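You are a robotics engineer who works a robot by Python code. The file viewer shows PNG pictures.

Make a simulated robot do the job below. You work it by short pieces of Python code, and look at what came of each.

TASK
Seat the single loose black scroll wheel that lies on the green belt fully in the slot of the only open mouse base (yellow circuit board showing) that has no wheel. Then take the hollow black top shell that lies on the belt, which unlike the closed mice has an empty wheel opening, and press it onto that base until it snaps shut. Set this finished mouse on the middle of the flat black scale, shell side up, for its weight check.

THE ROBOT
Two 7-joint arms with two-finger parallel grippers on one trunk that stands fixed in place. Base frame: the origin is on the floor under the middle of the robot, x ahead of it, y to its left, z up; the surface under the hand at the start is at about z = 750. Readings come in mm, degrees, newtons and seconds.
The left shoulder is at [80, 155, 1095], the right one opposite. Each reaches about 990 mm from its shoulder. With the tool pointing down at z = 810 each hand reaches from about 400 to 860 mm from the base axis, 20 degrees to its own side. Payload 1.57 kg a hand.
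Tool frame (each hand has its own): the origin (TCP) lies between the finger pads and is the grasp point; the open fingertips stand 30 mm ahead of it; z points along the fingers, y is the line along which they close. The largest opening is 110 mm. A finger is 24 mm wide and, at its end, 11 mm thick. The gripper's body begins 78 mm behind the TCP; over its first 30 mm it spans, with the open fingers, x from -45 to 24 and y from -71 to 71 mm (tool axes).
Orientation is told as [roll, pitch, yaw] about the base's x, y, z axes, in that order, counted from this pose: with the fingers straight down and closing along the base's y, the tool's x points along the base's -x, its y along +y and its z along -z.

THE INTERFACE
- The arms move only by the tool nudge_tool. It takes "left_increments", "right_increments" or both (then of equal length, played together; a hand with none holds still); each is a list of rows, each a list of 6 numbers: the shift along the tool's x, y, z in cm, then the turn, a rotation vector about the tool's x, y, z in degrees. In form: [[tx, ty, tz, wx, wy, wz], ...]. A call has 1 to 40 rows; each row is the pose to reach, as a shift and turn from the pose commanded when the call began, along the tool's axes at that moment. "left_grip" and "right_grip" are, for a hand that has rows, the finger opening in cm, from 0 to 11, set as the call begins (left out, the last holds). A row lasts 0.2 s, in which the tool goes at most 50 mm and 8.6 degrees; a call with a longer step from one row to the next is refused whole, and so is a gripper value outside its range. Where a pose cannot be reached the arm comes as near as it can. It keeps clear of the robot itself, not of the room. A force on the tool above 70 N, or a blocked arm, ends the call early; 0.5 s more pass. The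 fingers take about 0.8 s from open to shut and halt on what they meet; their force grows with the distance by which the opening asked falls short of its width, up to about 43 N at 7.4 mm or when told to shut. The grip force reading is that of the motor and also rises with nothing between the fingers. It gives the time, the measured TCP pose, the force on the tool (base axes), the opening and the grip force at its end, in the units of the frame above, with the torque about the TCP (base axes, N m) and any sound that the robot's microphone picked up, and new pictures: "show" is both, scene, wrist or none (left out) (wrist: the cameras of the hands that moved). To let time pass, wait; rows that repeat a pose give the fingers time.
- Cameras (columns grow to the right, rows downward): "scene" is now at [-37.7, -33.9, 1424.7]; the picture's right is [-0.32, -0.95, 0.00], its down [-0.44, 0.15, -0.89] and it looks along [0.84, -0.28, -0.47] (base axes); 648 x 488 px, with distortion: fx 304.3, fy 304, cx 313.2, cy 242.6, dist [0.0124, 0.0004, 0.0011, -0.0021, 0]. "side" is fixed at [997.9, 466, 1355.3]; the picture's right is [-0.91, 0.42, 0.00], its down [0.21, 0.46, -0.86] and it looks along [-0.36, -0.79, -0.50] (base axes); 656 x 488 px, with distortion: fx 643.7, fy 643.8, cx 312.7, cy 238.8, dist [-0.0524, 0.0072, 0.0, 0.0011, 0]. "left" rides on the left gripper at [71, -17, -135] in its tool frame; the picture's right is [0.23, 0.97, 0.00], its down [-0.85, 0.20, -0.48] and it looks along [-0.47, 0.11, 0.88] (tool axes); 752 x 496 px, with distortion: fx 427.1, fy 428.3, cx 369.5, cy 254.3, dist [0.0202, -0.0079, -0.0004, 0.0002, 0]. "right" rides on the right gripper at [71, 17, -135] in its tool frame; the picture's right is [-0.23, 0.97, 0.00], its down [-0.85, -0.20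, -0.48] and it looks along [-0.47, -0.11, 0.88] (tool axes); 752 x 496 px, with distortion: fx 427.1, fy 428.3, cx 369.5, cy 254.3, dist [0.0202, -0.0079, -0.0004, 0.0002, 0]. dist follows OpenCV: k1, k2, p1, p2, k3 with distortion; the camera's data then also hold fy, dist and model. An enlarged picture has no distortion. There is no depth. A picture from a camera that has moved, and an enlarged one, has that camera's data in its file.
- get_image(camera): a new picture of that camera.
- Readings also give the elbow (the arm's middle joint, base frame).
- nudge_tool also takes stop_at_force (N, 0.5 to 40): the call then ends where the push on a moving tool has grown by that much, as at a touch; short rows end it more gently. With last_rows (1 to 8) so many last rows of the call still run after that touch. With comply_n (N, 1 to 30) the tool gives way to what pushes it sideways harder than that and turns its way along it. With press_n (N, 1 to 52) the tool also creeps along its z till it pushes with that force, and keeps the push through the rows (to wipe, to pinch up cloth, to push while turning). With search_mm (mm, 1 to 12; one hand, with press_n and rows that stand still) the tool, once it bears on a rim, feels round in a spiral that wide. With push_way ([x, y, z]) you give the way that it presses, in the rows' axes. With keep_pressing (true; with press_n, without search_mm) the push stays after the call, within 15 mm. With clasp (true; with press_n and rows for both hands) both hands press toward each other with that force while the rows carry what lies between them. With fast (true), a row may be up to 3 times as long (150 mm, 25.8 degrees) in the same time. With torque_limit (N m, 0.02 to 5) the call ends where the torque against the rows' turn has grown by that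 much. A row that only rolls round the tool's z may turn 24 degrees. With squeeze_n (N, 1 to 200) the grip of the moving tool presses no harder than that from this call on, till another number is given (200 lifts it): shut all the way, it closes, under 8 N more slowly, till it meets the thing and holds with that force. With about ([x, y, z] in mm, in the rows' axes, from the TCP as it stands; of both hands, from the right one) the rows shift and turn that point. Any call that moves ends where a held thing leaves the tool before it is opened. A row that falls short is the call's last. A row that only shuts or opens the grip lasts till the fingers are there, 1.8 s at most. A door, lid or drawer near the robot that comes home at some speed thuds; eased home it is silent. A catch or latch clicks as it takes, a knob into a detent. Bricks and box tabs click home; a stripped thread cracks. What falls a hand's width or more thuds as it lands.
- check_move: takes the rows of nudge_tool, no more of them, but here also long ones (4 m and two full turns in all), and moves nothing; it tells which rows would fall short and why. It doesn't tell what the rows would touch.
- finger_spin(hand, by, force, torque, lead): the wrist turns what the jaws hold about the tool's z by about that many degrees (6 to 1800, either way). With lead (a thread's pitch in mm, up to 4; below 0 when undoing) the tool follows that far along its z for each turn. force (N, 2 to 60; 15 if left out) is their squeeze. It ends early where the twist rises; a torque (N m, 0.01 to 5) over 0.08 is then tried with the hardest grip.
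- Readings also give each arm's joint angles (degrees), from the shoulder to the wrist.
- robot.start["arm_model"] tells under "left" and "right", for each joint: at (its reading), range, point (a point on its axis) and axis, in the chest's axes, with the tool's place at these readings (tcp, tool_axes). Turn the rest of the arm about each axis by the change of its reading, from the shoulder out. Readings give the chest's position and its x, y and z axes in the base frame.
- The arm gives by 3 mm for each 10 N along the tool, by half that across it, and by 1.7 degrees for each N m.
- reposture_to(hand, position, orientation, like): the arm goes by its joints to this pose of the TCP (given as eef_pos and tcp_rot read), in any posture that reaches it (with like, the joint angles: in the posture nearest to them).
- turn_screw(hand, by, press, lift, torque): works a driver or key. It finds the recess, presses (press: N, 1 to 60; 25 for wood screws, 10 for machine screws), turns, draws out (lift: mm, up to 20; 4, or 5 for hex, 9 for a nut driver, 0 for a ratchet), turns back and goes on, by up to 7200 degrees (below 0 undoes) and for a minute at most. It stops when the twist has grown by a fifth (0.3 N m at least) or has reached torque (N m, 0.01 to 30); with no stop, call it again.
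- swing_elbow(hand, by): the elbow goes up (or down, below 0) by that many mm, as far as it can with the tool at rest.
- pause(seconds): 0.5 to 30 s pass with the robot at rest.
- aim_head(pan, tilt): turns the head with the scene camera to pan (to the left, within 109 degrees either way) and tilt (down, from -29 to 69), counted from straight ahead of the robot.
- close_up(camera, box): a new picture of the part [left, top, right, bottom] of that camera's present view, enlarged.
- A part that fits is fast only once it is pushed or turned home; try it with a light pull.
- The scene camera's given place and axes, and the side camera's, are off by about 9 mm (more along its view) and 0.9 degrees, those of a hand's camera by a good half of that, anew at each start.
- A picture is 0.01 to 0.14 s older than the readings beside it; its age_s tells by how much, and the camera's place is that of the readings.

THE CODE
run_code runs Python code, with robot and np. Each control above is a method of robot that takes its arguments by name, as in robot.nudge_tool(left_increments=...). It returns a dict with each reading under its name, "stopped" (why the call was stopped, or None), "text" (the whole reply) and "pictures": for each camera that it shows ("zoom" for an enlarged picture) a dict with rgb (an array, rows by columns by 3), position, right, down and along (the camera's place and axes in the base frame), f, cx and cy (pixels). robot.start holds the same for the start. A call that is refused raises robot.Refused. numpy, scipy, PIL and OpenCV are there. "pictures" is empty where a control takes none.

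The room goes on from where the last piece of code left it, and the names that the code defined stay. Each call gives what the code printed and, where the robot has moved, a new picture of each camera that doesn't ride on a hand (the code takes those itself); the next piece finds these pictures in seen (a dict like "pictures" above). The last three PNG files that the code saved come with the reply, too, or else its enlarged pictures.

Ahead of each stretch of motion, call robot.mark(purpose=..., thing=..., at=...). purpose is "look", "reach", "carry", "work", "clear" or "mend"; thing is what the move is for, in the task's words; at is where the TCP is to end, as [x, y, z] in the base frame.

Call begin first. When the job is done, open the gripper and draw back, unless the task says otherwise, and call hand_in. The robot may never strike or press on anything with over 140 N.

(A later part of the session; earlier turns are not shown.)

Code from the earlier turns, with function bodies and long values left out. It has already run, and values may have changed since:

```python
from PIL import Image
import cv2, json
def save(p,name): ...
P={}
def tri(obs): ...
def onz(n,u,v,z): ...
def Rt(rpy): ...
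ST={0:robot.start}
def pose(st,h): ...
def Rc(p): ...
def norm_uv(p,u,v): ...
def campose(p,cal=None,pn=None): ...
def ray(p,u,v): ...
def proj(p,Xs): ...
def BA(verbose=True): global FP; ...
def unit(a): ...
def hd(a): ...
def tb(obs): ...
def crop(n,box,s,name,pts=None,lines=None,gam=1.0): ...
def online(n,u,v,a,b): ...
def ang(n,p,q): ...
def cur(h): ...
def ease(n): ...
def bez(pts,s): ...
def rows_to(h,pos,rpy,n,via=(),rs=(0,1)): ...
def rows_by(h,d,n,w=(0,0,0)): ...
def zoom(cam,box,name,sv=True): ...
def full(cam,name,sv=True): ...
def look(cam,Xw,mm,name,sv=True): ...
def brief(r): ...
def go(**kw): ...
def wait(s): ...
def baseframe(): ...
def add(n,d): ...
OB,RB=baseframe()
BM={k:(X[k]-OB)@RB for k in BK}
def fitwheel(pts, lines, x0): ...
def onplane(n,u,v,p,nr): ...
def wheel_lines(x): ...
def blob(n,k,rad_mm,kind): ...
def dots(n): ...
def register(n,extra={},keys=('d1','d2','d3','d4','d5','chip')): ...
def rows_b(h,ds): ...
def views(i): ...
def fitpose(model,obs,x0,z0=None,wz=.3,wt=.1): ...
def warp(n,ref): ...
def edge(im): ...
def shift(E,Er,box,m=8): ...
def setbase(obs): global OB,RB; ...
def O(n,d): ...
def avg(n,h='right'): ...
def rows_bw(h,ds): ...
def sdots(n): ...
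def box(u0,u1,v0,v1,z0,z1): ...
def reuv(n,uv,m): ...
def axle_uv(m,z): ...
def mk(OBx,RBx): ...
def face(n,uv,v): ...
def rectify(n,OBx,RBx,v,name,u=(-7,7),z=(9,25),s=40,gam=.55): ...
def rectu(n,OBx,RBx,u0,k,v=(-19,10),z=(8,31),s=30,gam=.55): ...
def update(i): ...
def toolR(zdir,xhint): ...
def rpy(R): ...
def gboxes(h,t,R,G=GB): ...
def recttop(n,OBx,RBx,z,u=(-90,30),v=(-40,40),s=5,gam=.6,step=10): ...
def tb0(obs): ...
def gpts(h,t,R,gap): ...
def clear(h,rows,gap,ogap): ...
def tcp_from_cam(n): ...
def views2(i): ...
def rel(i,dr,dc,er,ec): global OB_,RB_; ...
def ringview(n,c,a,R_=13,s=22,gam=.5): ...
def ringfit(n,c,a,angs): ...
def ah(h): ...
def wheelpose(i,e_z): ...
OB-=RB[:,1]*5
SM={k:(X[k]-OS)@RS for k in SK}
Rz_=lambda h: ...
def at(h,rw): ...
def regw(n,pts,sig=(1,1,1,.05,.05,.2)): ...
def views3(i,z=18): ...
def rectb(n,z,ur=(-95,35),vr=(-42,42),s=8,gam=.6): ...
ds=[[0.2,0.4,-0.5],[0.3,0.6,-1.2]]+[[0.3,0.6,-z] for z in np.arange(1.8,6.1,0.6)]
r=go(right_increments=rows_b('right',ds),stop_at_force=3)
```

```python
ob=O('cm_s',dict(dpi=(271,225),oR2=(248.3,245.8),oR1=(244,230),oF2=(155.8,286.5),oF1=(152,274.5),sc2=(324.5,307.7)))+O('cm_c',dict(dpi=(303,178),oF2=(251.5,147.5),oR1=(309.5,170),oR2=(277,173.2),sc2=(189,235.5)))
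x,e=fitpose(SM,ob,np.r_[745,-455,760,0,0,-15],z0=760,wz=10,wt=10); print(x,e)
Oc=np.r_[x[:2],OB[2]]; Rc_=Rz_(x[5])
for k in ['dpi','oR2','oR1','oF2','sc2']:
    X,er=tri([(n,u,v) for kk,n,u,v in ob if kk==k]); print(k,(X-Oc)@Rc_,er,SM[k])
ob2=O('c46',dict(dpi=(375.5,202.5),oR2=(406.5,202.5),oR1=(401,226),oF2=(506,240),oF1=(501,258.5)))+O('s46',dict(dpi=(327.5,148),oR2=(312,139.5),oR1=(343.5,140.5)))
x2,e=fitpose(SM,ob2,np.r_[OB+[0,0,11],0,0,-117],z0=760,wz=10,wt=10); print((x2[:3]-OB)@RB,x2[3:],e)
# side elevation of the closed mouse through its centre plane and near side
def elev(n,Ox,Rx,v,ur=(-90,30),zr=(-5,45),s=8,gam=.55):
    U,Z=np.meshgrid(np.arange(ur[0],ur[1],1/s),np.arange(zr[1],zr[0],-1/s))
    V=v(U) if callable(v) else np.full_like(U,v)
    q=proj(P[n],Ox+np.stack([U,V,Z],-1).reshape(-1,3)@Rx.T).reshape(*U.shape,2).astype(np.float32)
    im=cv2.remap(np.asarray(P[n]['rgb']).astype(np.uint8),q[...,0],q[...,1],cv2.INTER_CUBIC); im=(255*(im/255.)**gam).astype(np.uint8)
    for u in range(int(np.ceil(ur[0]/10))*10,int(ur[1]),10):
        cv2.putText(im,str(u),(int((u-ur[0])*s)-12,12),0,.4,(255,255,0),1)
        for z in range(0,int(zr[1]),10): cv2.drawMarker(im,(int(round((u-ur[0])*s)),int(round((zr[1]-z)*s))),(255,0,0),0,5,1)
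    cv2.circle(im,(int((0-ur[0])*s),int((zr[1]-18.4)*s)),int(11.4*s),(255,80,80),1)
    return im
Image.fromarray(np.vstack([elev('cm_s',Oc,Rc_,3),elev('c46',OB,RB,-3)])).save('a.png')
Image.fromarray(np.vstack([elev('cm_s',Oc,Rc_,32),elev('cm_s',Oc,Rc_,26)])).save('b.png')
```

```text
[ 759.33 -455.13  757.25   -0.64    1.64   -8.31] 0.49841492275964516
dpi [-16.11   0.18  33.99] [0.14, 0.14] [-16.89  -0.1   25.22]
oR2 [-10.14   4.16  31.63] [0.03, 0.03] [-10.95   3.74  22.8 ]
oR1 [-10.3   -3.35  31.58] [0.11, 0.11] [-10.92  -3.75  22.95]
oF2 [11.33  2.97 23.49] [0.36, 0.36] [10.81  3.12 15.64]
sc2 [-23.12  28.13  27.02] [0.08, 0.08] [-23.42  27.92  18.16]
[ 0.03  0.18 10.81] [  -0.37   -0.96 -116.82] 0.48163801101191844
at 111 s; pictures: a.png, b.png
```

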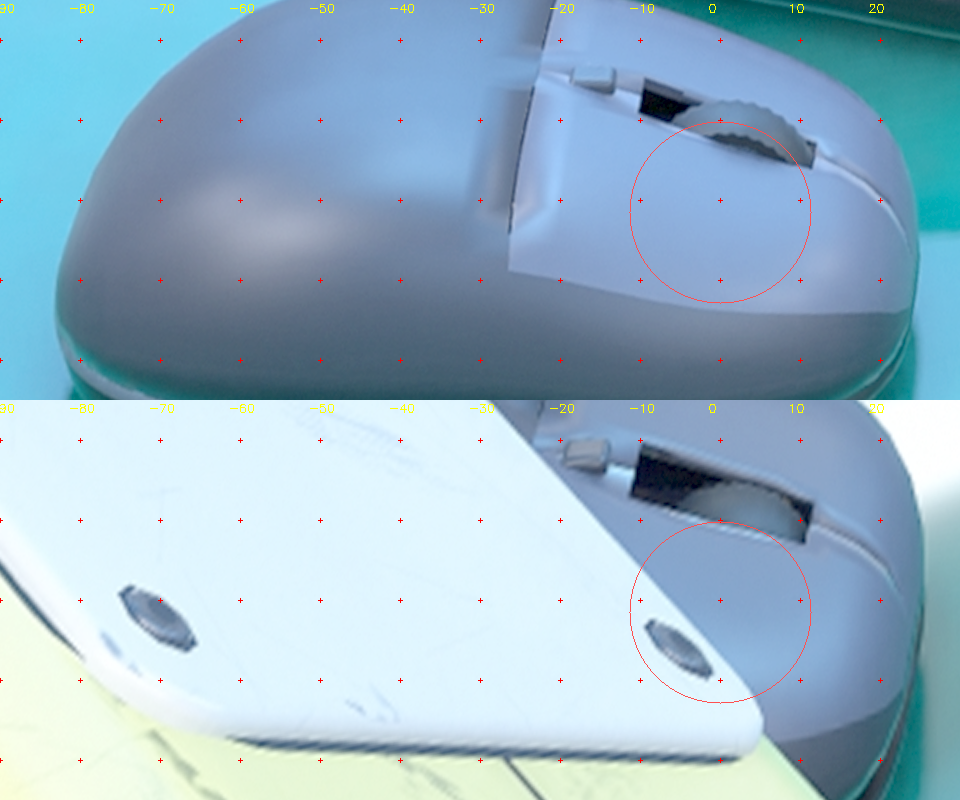

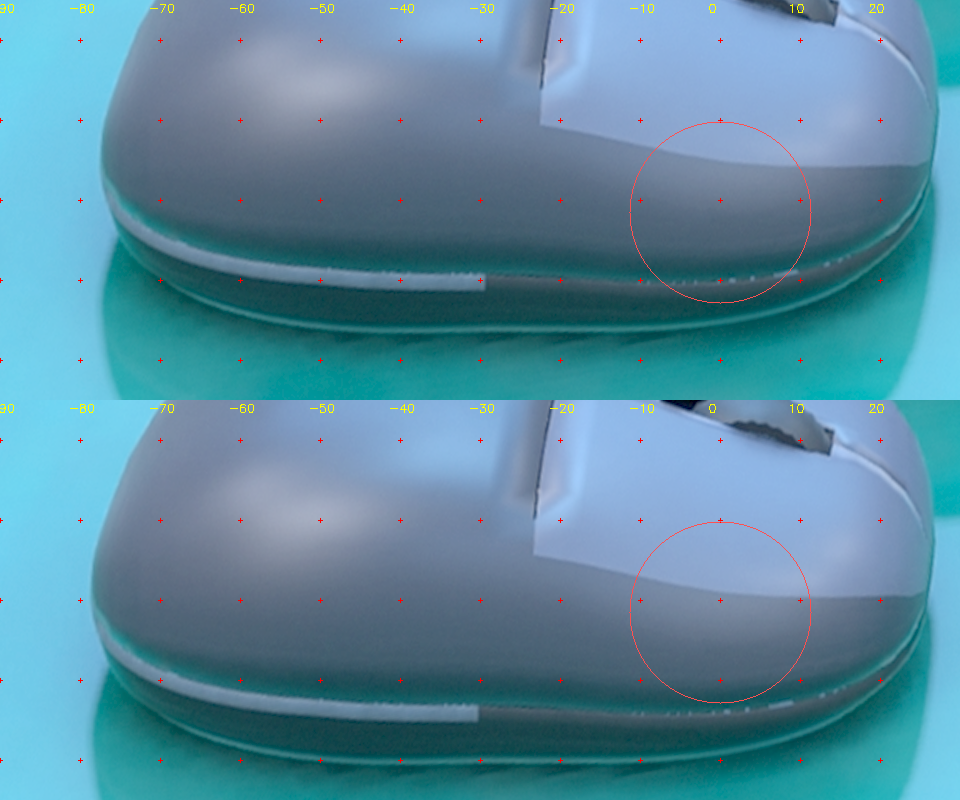

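```python
t,_=cur('right')
robot.mark(purpose="work",thing="press the top shell onto the base until it snaps",at=[float(v) for v in t+RB@[1.1,0,-1.5]])
ds=[[0.5,0,-0.7,0,0.8,0],[1.0,-0.1,-1.5,0,1.6,0]]+[[1.15+0.06*F,-0.1,-1.2-0.27*F,0,1.8+0.015*F,0] for F in np.arange(4,33,4)]
ds+=[ds[-1]]*2
r=go(right_increments=rows_bw('right',ds),right_grip=0,squeeze_n=200,stop_at_force=35)
print([l for l in r['text'].split('\n') if 'sound' in l or 'click' in l or 'hear' in l or 'micro' in l], r['stopped'], [k for k in r])
views3(47,z=22)
```

```text
time: 113.5
left_eef_pos: [609.4, 230.9, 927.3]
left_tcp_rot: [-0.4, 5.2, 35.0]
left_ft_force: [0.5, -0.2, 0.2]
left_mean force: [0.06, -0.15, -0.04]
left_torque: [-0.01, 0.01, 0.03]
left_finger_gap: 85.9
left_grasp_force: 0.0
left_joint angles: [1.7, 36.7, -8.9, 95.4, -1.4, 51.2, 27.3]
right_eef_pos: [677.0, -176.9, 792.0]
right_tcp_rot: [0.1, -24.7, -116.9]
right_ft_force: [-0.3, 2.5, 20.3]
right_mean force: [-0.62, 2.58, 20.86]
right_torque: [0.05, 0.09, -0.04]
right_finger_gap: 63.3
right_grasp_force: 42.5
right_joint angles: [-32.3, 79.2, -56.6, 70.9, 29.3, 62.6, 105.6]
right joints allow a turn about the tool's z of: [80.0, -320.0]
[] None ['stopped', 'text', 'time', 'left_eef_pos', 'left_tcp_rot', 'left_ft_force', 'left_mean force', 'left_torque', 'left_finger_gap', 'left_grasp_force', 'left_joint angles', 'left_elbow', 'right_eef_pos', 'right_tcp_rot', 'right_ft_force', 'right_mean force', 'right_torque', 'right_finger_gap', 'right_grasp_force', 'right_joint angles', 'right_elbow', "right joints allow a turn about the tool's z of", 'chest position', 'chest axes', 'head pan, tilt', 'pictures']
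at 114 s; pictures: scene, side, r.png, s.png, c.png
```

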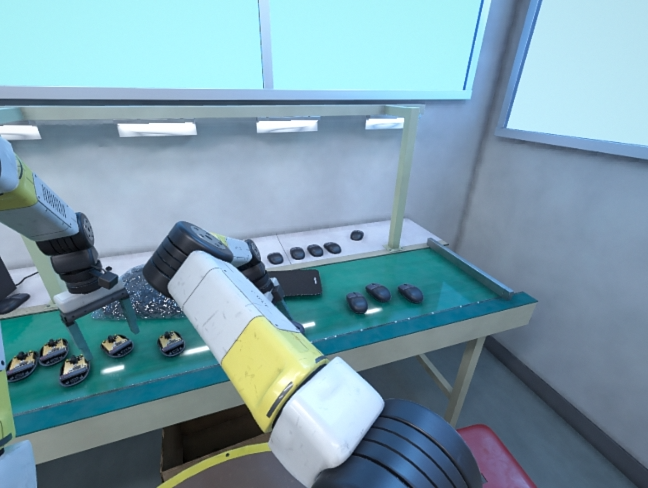

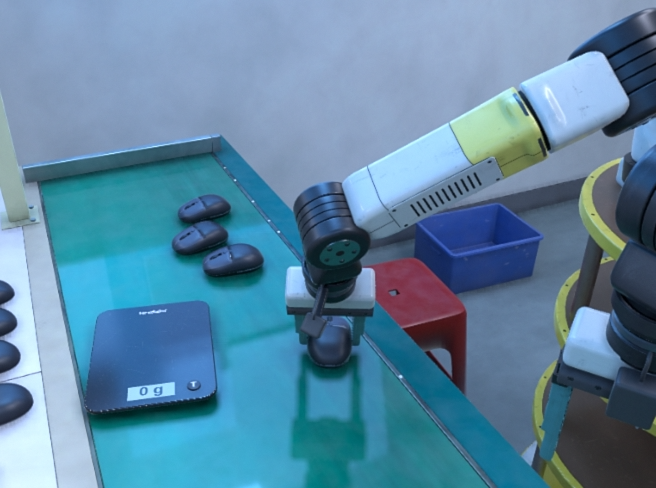

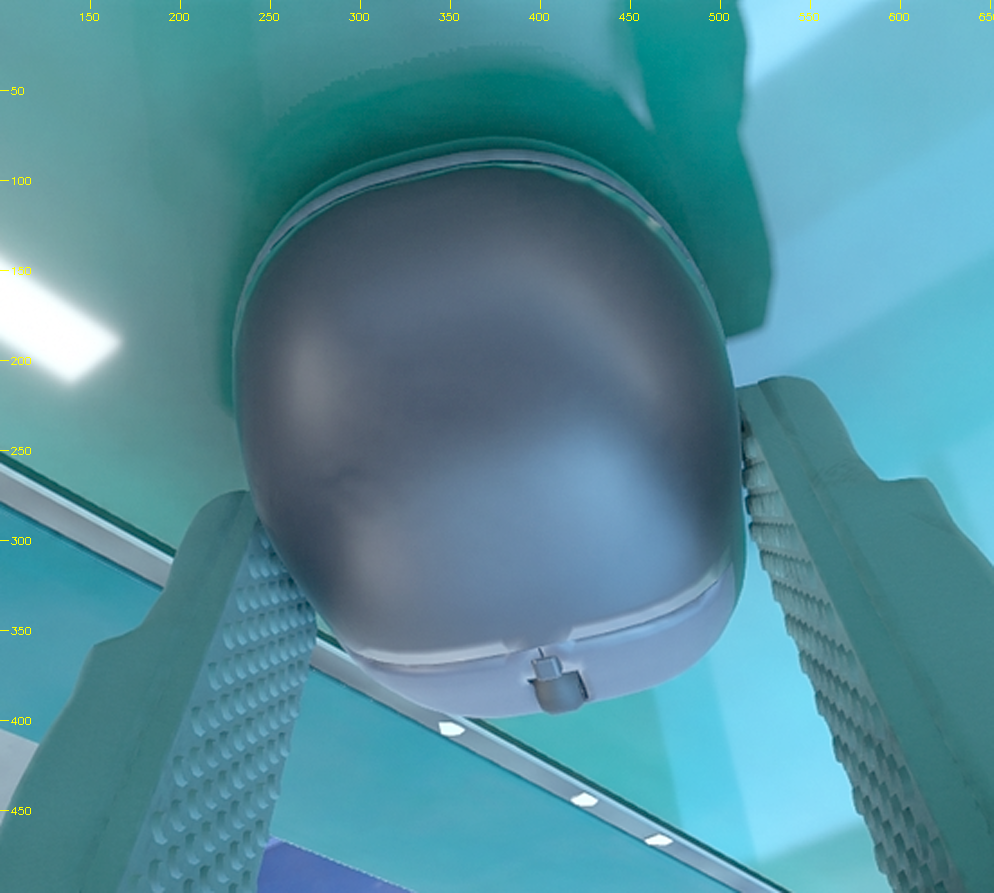

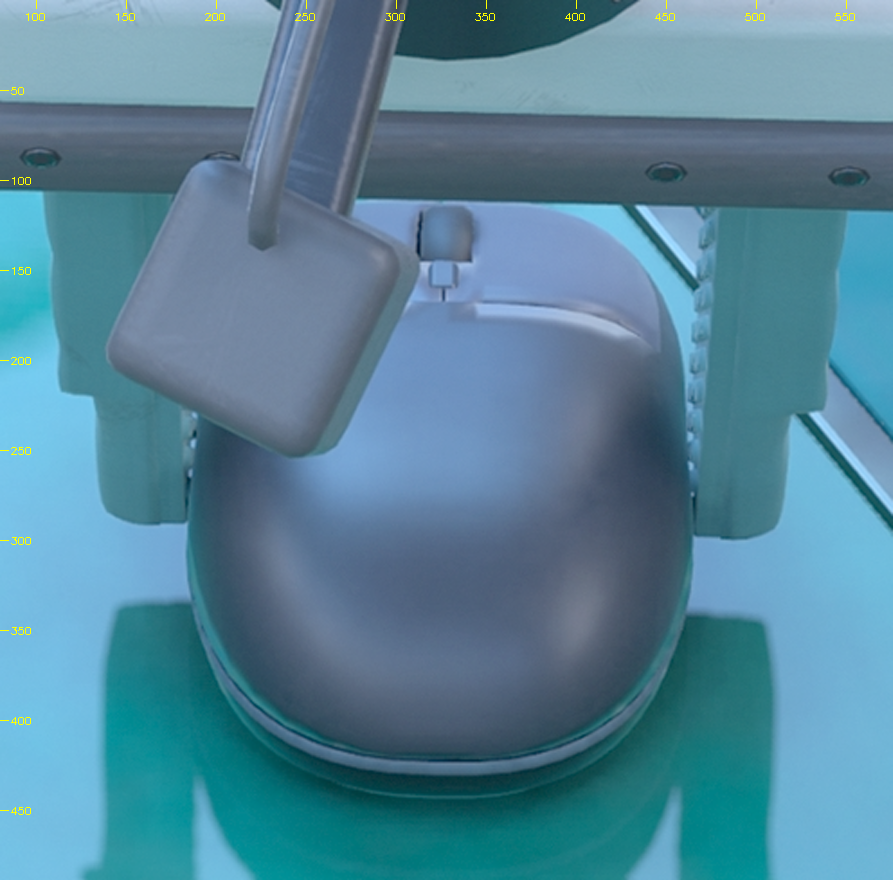

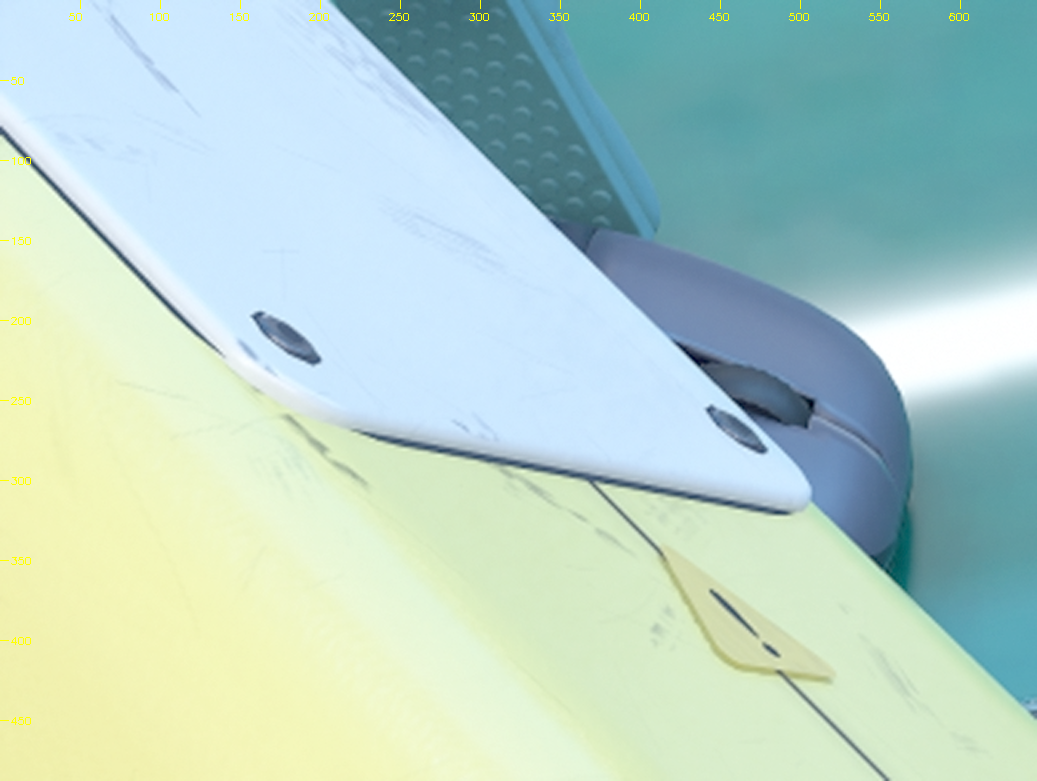

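```python
ob2=O('c47',dict(oF2=(510,249),oF1=(505,268)))+O('s47',dict(dpi=(326.5,151.5),oR2=(311,144),oR1=(342.5,145),sc1=(446,195)))
x2,e=fitpose(SM,ob2,np.r_[OB+[0,0,11],0,0,-117],z0=760,wz=10,wt=10); print((x2[:3]-OB)@RB,x2[3:],e)
a=np.hstack([rectb(n,10,(-92,-62),(-36,36),s=12) for n in ['s45','s46','s47']]); Image.fromarray(a).save('b.png')
crop('cm_c',[220,380,480,488],4,'a',gam=.6)
look('right',OB+RB@[-82,0,10],60,'r47b',False); crop('r47b',[0,0,752,496],1.4,'c',gam=.6)
```

```text
[0.3  0.35 8.72] [  -0.05    0.41 -117.79] 0.33275457280859466
at 114 s; pictures: b.png, a.png, c.png
```

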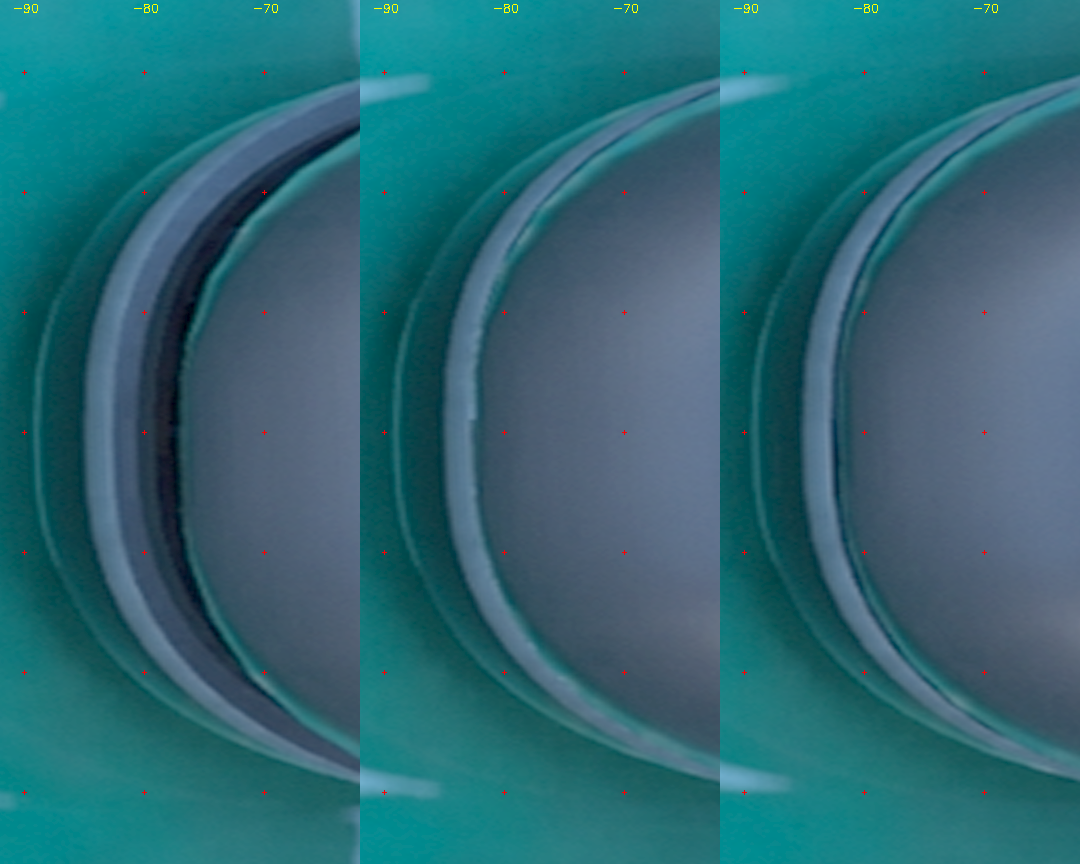

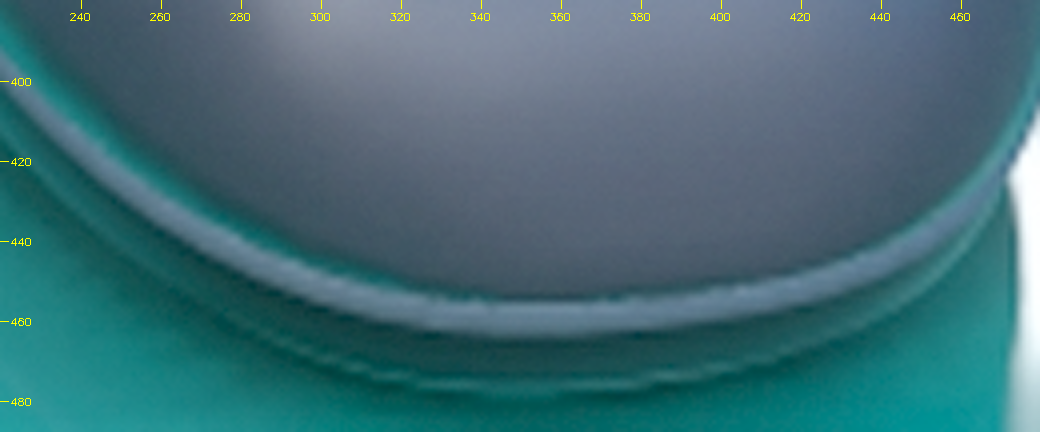

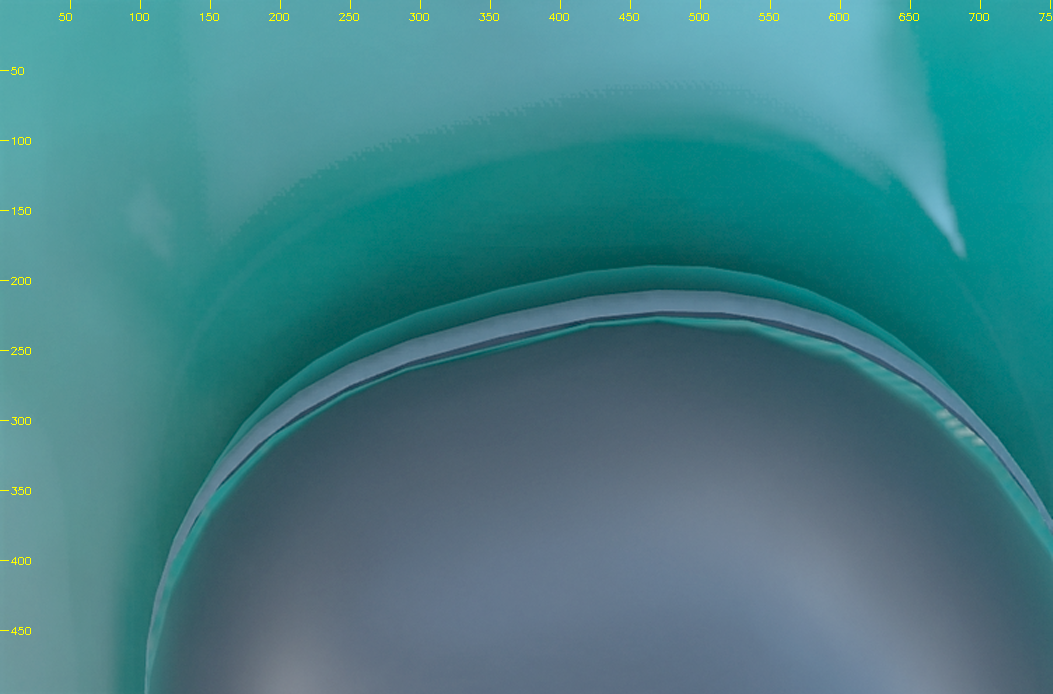

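```python
ds=[[0.2*s,-0.7*s,-8*s,0,-0.3*s,0] for s in np.linspace(1/6,1,6)]
ds+=[ds[-1]]*2
r=go(right_increments=rows_bw('right',ds),stop_at_force=22)
print(r['text'].split('head pan')[1], r['stopped'])
views3(48,z=22)
look('right',OB+RB@[-82,0,10],60,'r48b',False); crop('r48b',[0,0,752,496],1.4,'r',gam=.6)
```

```text
time: 115.3
left_eef_pos: [609.3, 230.9, 927.4]
left_tcp_rot: [-0.4, 5.2, 35.0]
left_ft_force: [-0.5, -0.5, -0.7]
left_mean force: [0.23, 0.13, 0.21]
left_torque: [0.02, -0.03, -0.04]
left_finger_gap: 85.9
left_grasp_force: 0.0
left_joint angles: [1.7, 36.9, -8.9, 95.2, -1.4, 51.3, 27.3]
right_eef_pos: [677.4, -177.1, 791.7]
right_tcp_rot: [0.1, -25.1, -116.9]
right_ft_force: [-3.2, 3.8, 39.5]
right_mean force: [-2.79, 1.87, 38.97]
right_torque: [0.06, 0.26, -0.06]
right_finger_gap: 63.3
right_grasp_force: 41.8
right_joint angles: [-32.1, 79.5, -56.6, 70.3, 29.2, 62.9, 105.8]
right joints allow a turn about the tool's z of: [80.0, -320.0]
, tilt: [-18.6, 27.5] None
at 115 s; pictures: scene, side, s.png, c.png, r.png
```

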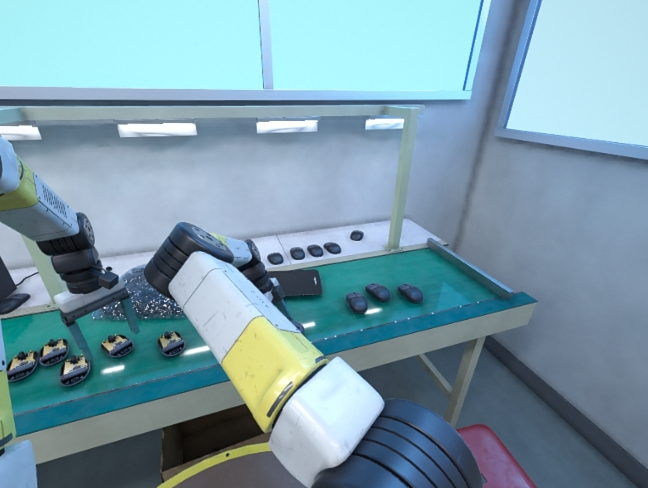

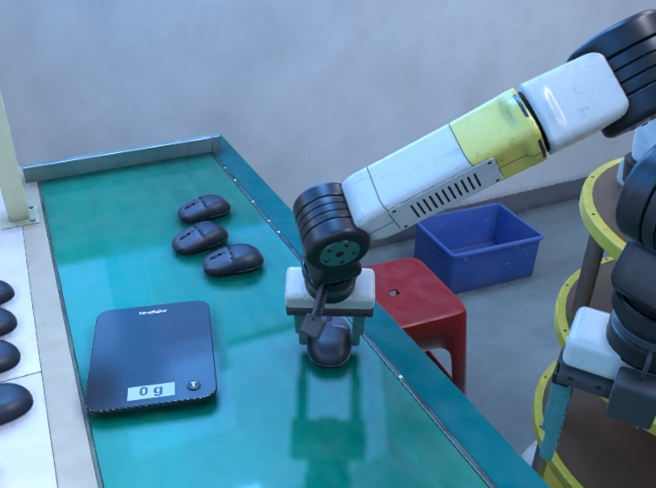

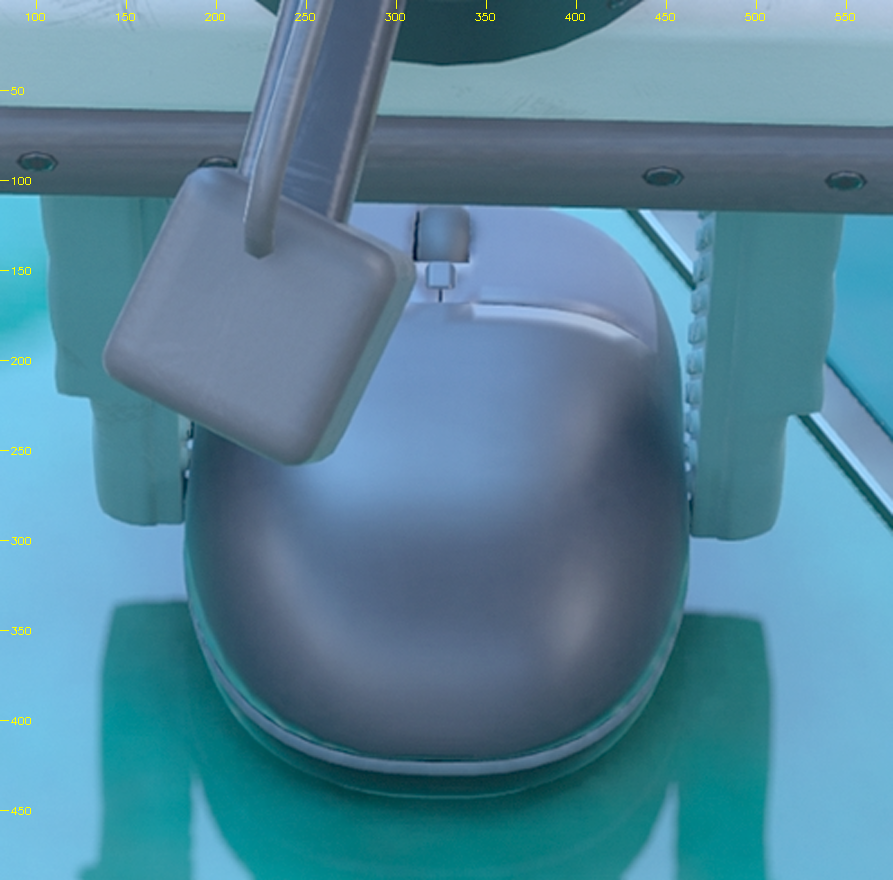

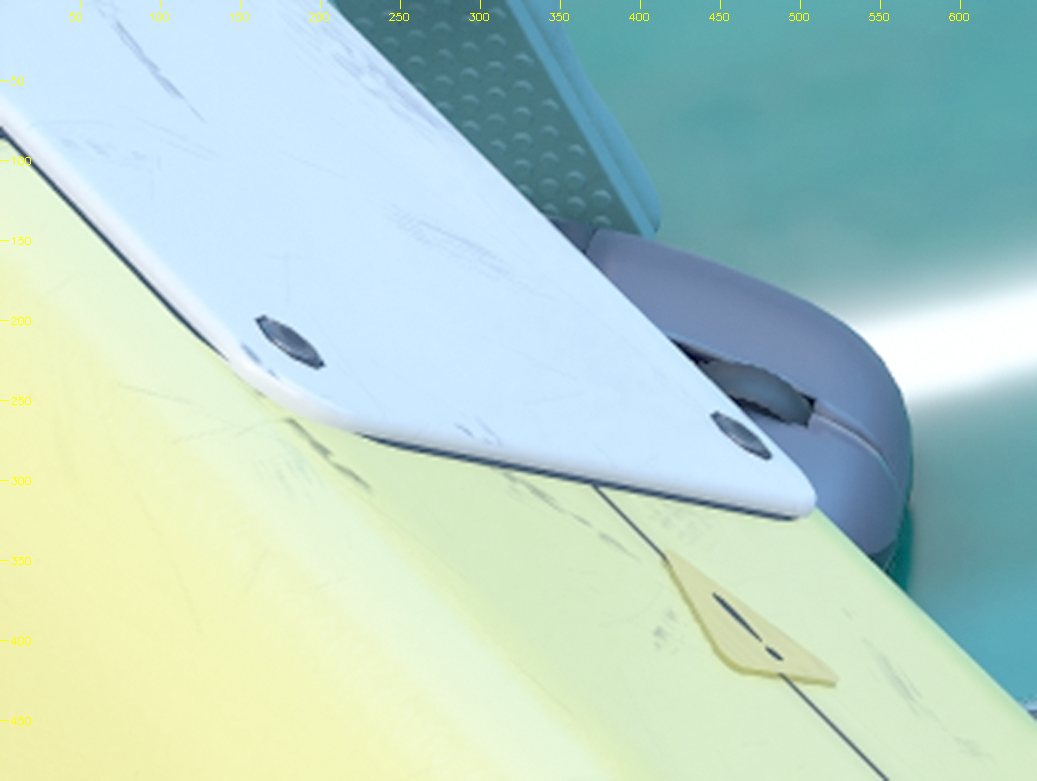

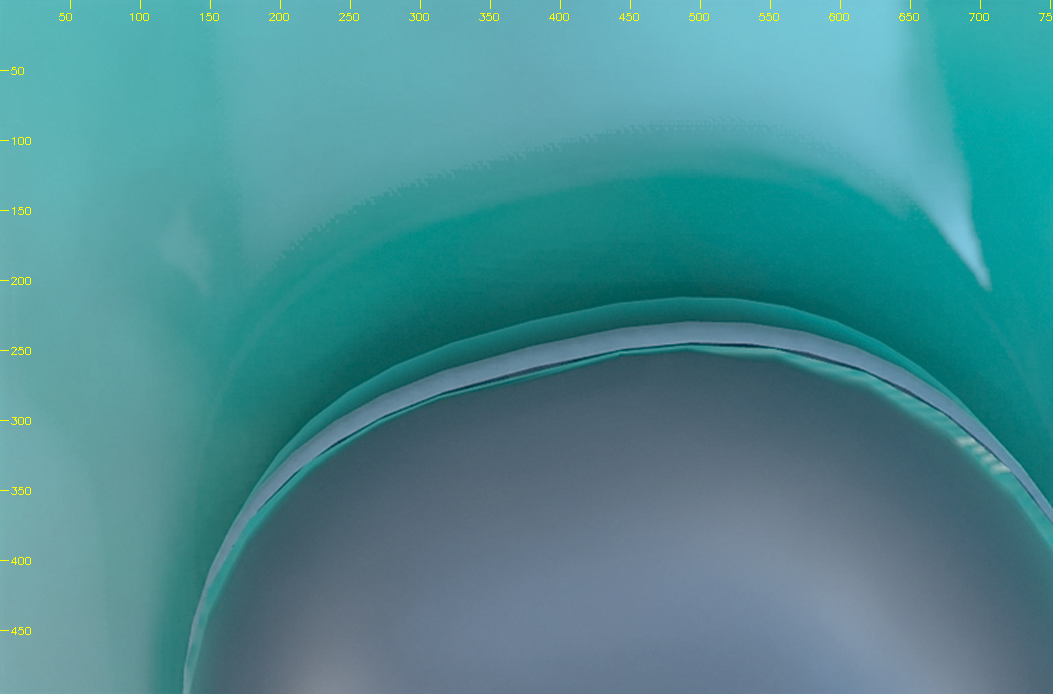

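```python
t,_=cur('right')
robot.mark(purpose="work",thing="light pull on the shell to check the snap",at=[float(v) for v in t+[0,0,12]])
ds=[[-1.9*min(1,z/17),0.7*min(1,z/17),z] for z in [3,8,13,17,21,25,28,29]]
ds+=[ds[-1]]*2
r=go(right_increments=rows_b('right',ds))
print(r['text'].split('head pan')[1], r['stopped'])
views3(49,z=30)
look('right',OB+RB@[-82,0,22],60,'r49b',False); crop('r49b',[0,0,752,496],1.4,'r',gam=.6)
```

```text
time: 117.4
left_eef_pos: [609.5, 230.5, 927.3]
left_tcp_rot: [-0.4, 5.2, 35.0]
left_ft_force: [0.5, -0.1, -0.7]
left_mean force: [-0.59, -0.15, -0.14]
left_torque: [-0.04, -0.02, 0.0]
left_finger_gap: 85.9
left_grasp_force: 0.1
left_joint angles: [1.7, 36.6, -8.9, 95.6, -1.4, 51.1, 27.3]
right_eef_pos: [676.5, -176.7, 804.5]
right_tcp_rot: [0.1, -24.8, -116.9]
right_ft_force: [-1.1, 0.9, 0.9]
right_mean force: [0.14, -0.1, -0.39]
right_torque: [-0.01, -0.01, -0.01]
right_finger_gap: 63.3
right_grasp_force: 41.5
right_joint angles: [-32.9, 77.8, -56.9, 71.7, 28.7, 63.1, 105.4]
right joints allow a turn about the tool's z of: [80.0, -320.0]
, tilt: [-18.6, 27.5] None
at 117 s; pictures: scene, side, s.png, c.png, r.png
```

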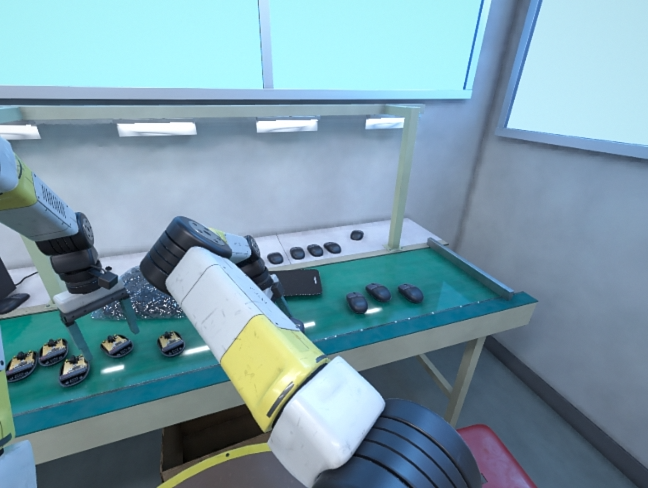

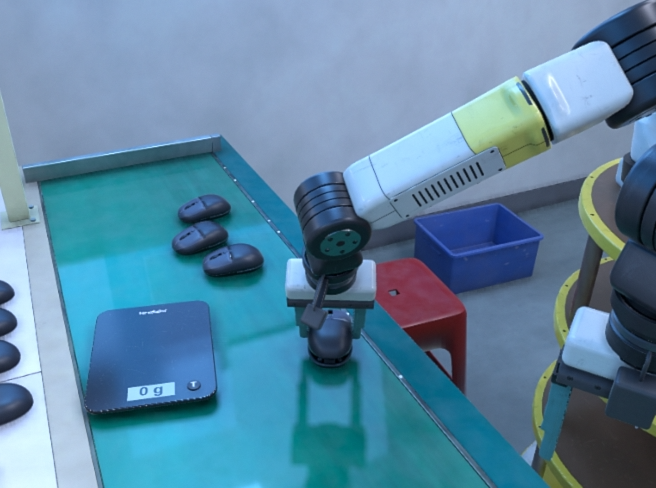

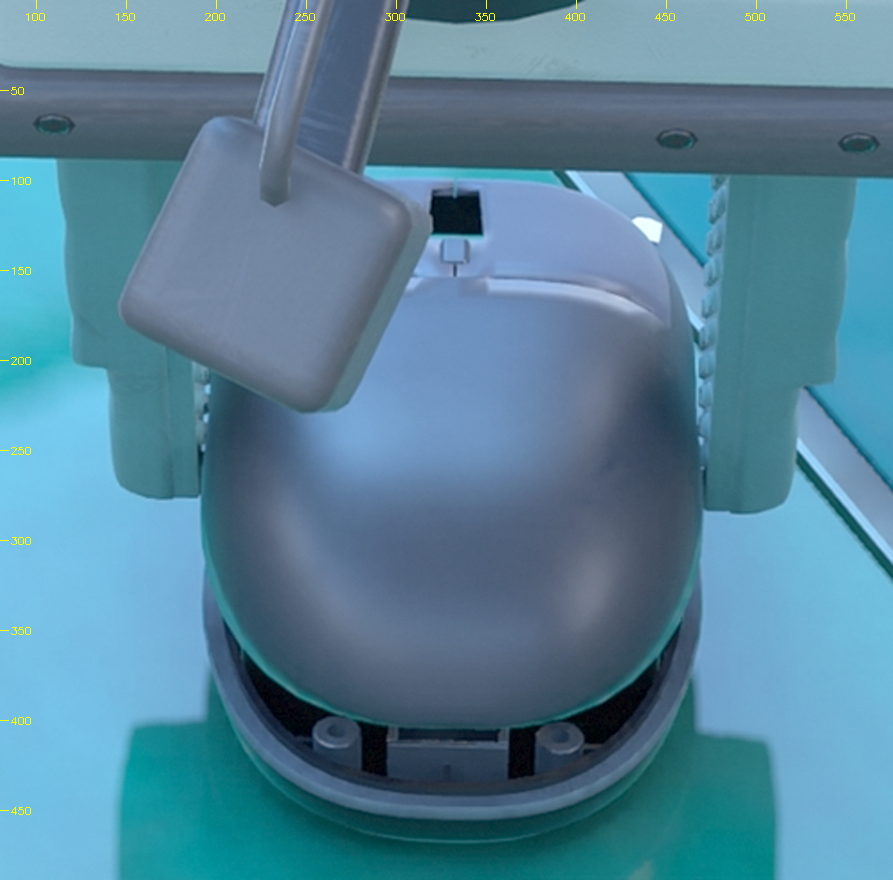

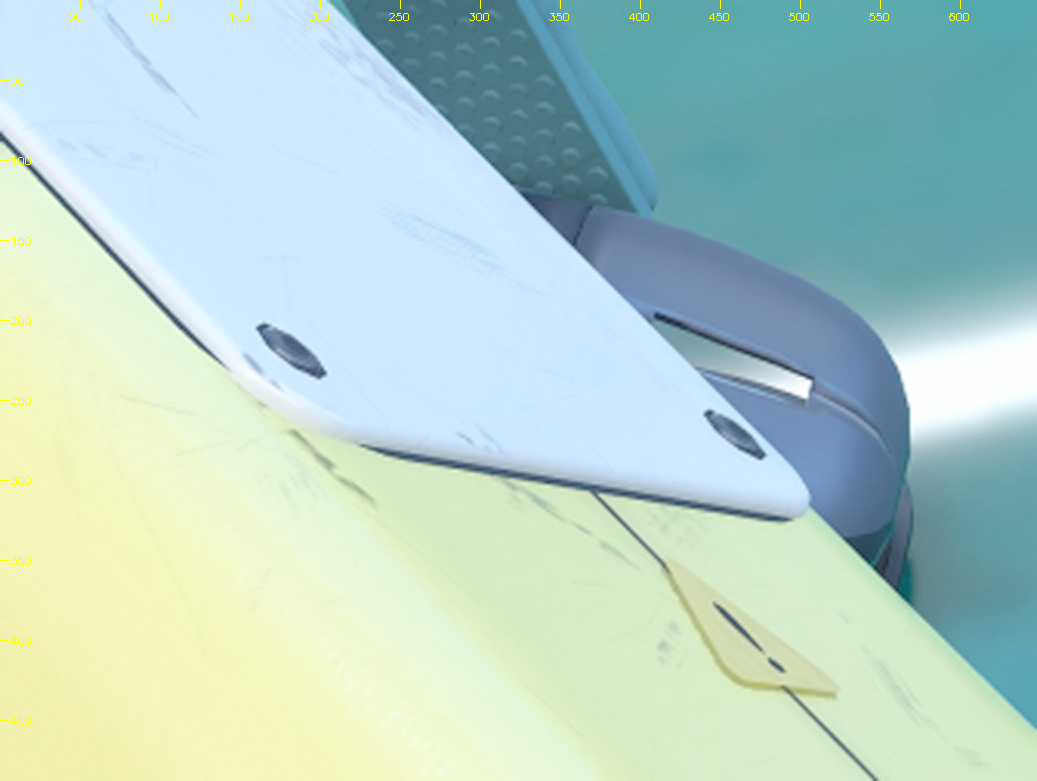

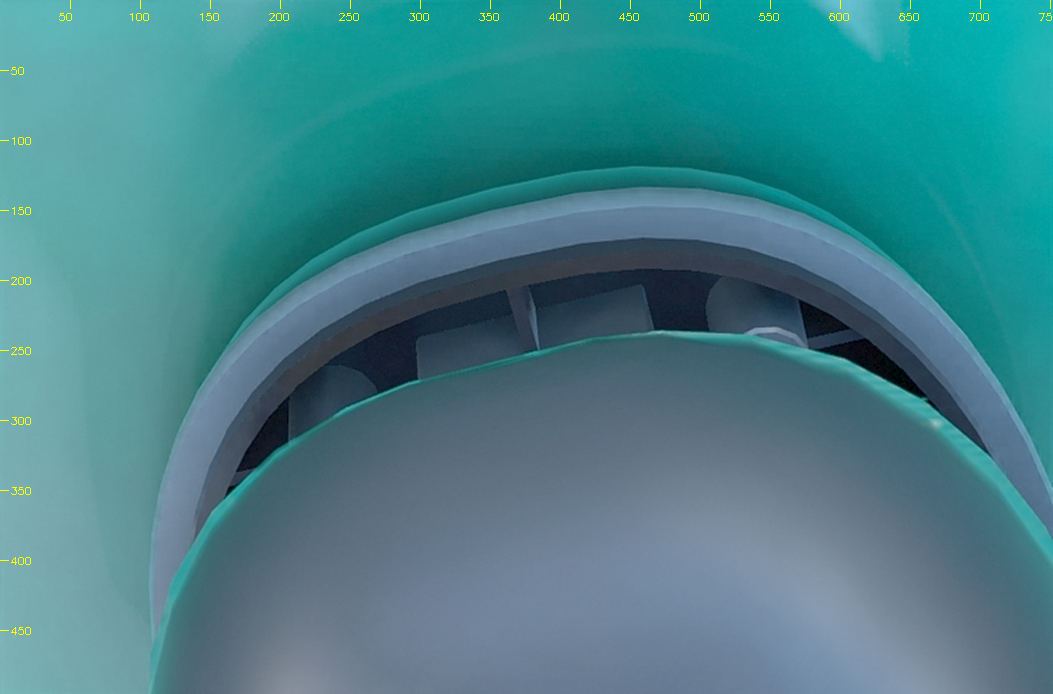

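```python
def at_u(n,px,py,u):
    o,d=ray(P[n],px,py); o=(o-OB)@RB; d=d@RB; return o+d*(u-o[0])/d[0]
for n,pts in [('s46',[(175,288),(480,296)]),('s47',[(175,290.5),(480,299)]),('s48',[(173,291),(478,299.5)])]:
    print(n,[at_u(n,*p,-40.5) for p in pts])
for st in range(len(ST)-6,len(ST)):
    t=np.array(ST[st]['right_eef_pos']); R=Rt(ST[st]['right_tcp_rot'])
    print(st,(t-OB)@RB,'corner',(t+R@[12,0,30]-OB)@RB)
a=np.hstack([rectb(n,10,(-92,-25),(-46,46),s=7) for n in ['s44','s48','s49']]); Image.fromarray(a).save('b.png')
look('side',OB+RB@[-40,-32,22],70,'s49b',False); crop('s49b',[0,0,656,488],1.5,'a',gam=.6)
look('right',OB+RB@[-40,32,22],50,'r49c',False); crop('r49c',[0,0,752,496],1.4,'c',gam=.6)
```

```text
s46 [array([-40.5 ,  34.76,  12.37]), array([-40.5 , -35.38,  12.16])]
s47 [array([-40.5 ,  34.77,  11.64]), array([-40.5 , -35.4 ,  11.27])]
s48 [array([-40.5 ,  35.23,  11.48]), array([-40.5 , -34.95,  11.11])]
43 [-44.8    1.25  61.54] corner [-41.87   1.31  29.36]
44 [-43.66  -1.2   49.04] corner [-40.73  -1.15  16.86]
45 [-42.23  -0.25  43.64] corner [-39.31  -0.2   11.46]
46 [-41.21  -0.07  43.14] corner [-39.57  -0.01  10.87]
47 [-41.21   0.38  42.84] corner [-39.35   0.44  10.58]
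48 [-41.16  -0.6   55.64] corner [-39.47  -0.55  23.37]
at 117 s; pictures: b.png, a.png, c.png
```

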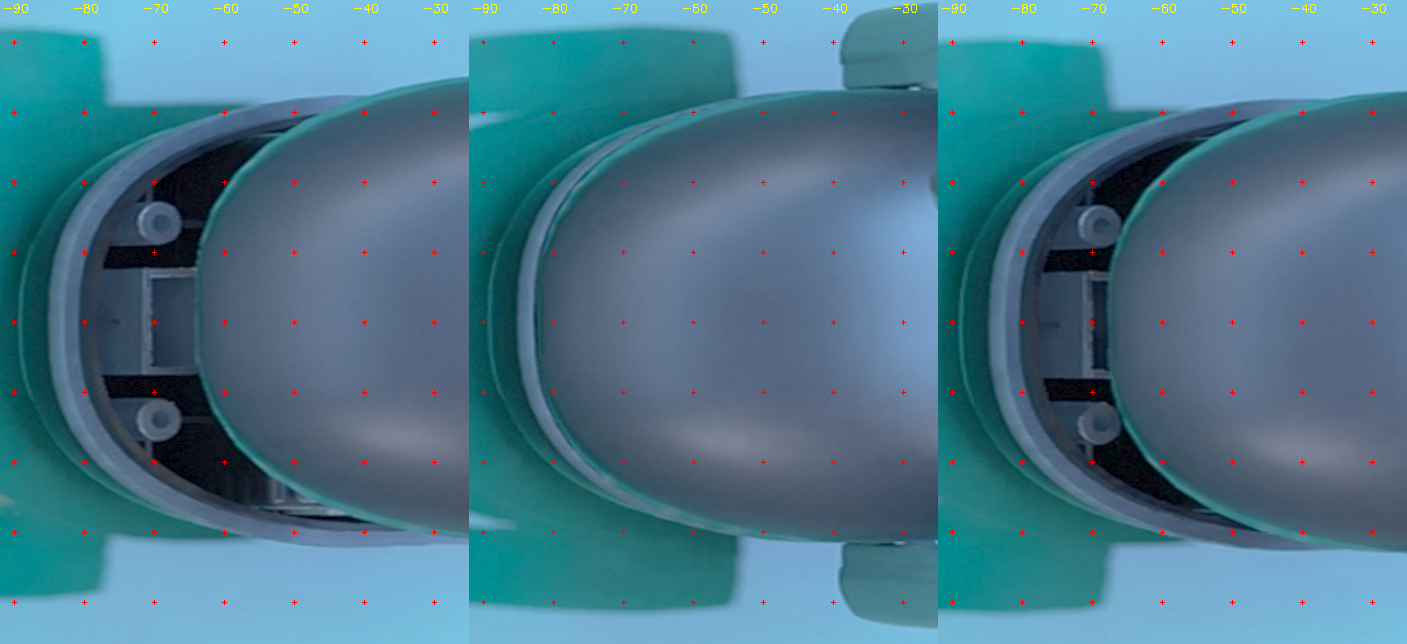

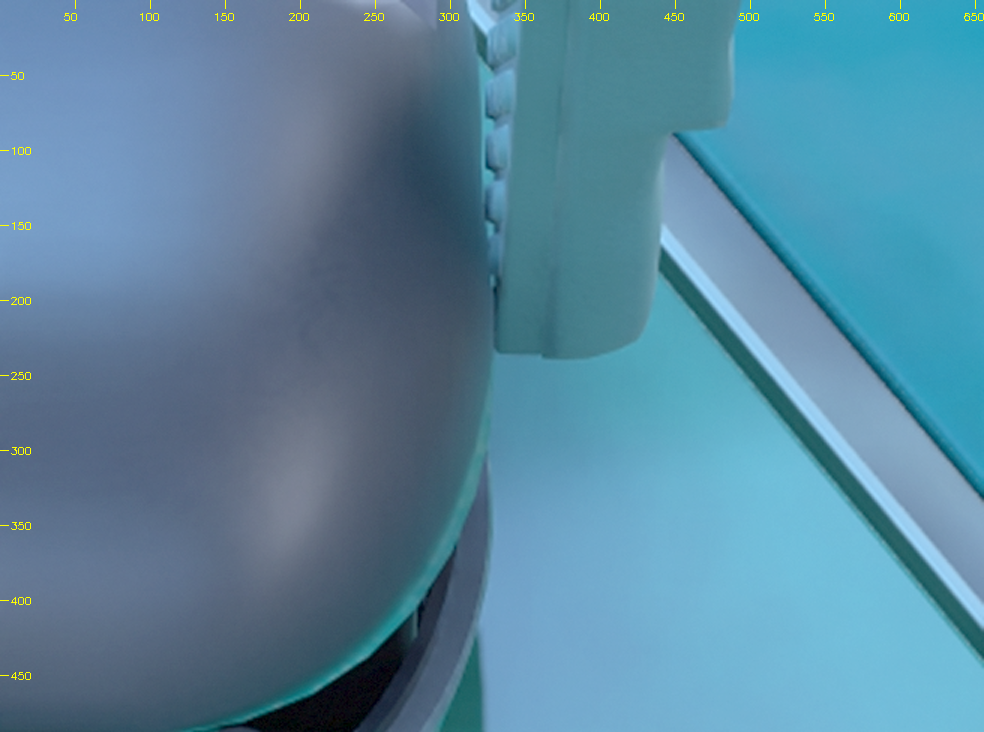

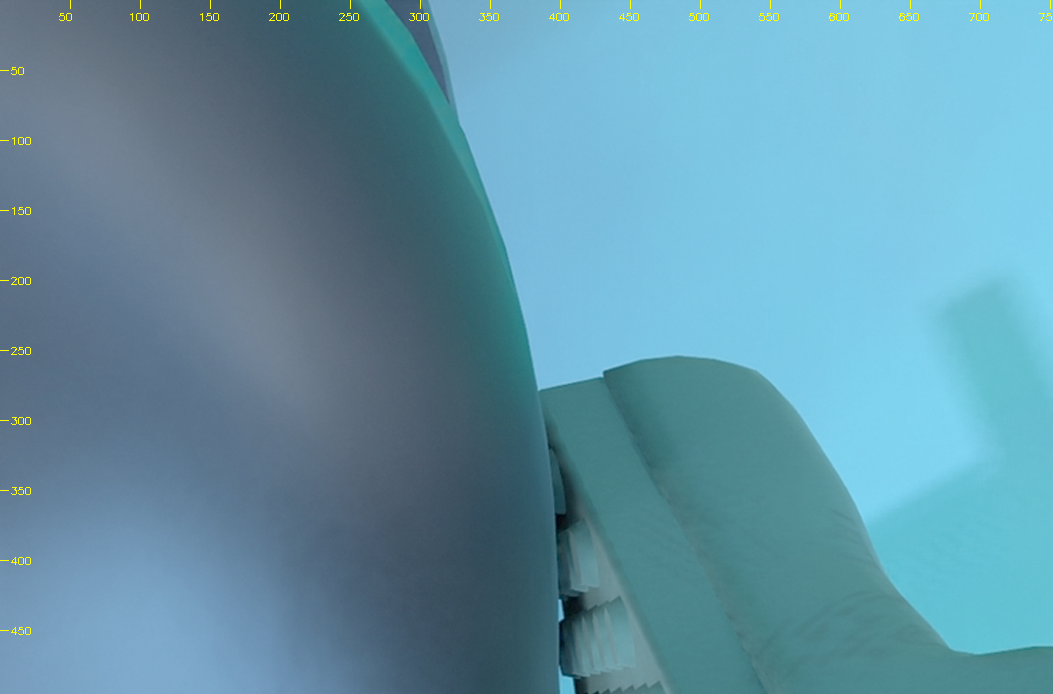

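```python
ob2=O('c49',dict(oF2=(508.5,234),oF1=(504,251),oR2=(408.5,194)))+O('s49',dict(dpi=(332.3,139),oR1=(348.3,131.5),sc1=(452,181)))
x2,e=fitpose(SM,ob2,np.r_[OB+[0,0,21],0,0,-117],z0=770,wz=10,wt=10); print((x2[:3]-OB)@RB,x2[3:],e)
for k,uv in dict(postE=(266.3,405),postF=(391.3,409)).items(): print(k,(onz('s49',*uv,OB[2]+BM[k][2])-OB)@RB,BM[k])
for k,uv in dict(postE=(263.7,406),postF=(388.7,410)).items(): print(k,(onz('s44',*uv,OB[2]+BM[k][2])-OB)@RB,BM[k])
a=np.hstack([rectb('s49',10,(-92,-25),(-40,40),s=8),rectb('s49',22.9,(-92,-25),(-40,40),s=8)]); Image.fromarray(a).save('b.png')
a=np.hstack([rectb('r49',10,(-92,-25),(-40,40),s=8),rectb('r49',22.9,(-92,-25),(-40,40),s=8)]); Image.fromarray(a).save('a.png')
look('scene',[700,120,760],160,'ob_c',False); crop('ob_c',[0,0,648,488],1.6,'c',gam=.6)
```

```text
[ 0.81 -0.7  21.33] [  -1.29   -1.15 -117.84] 0.5697940590373938
postE [-68.33  13.79   9.84] [-68.81  14.04   9.84]
postF [-68.46 -14.59   9.68] [-68.91 -14.04   9.68]
postE [-68.7   14.37   9.84] [-68.81  14.04   9.84]
postF [-68.83 -14.     9.68] [-68.91 -14.04   9.68]
at 117 s; pictures: b.png, a.png, c.png
```

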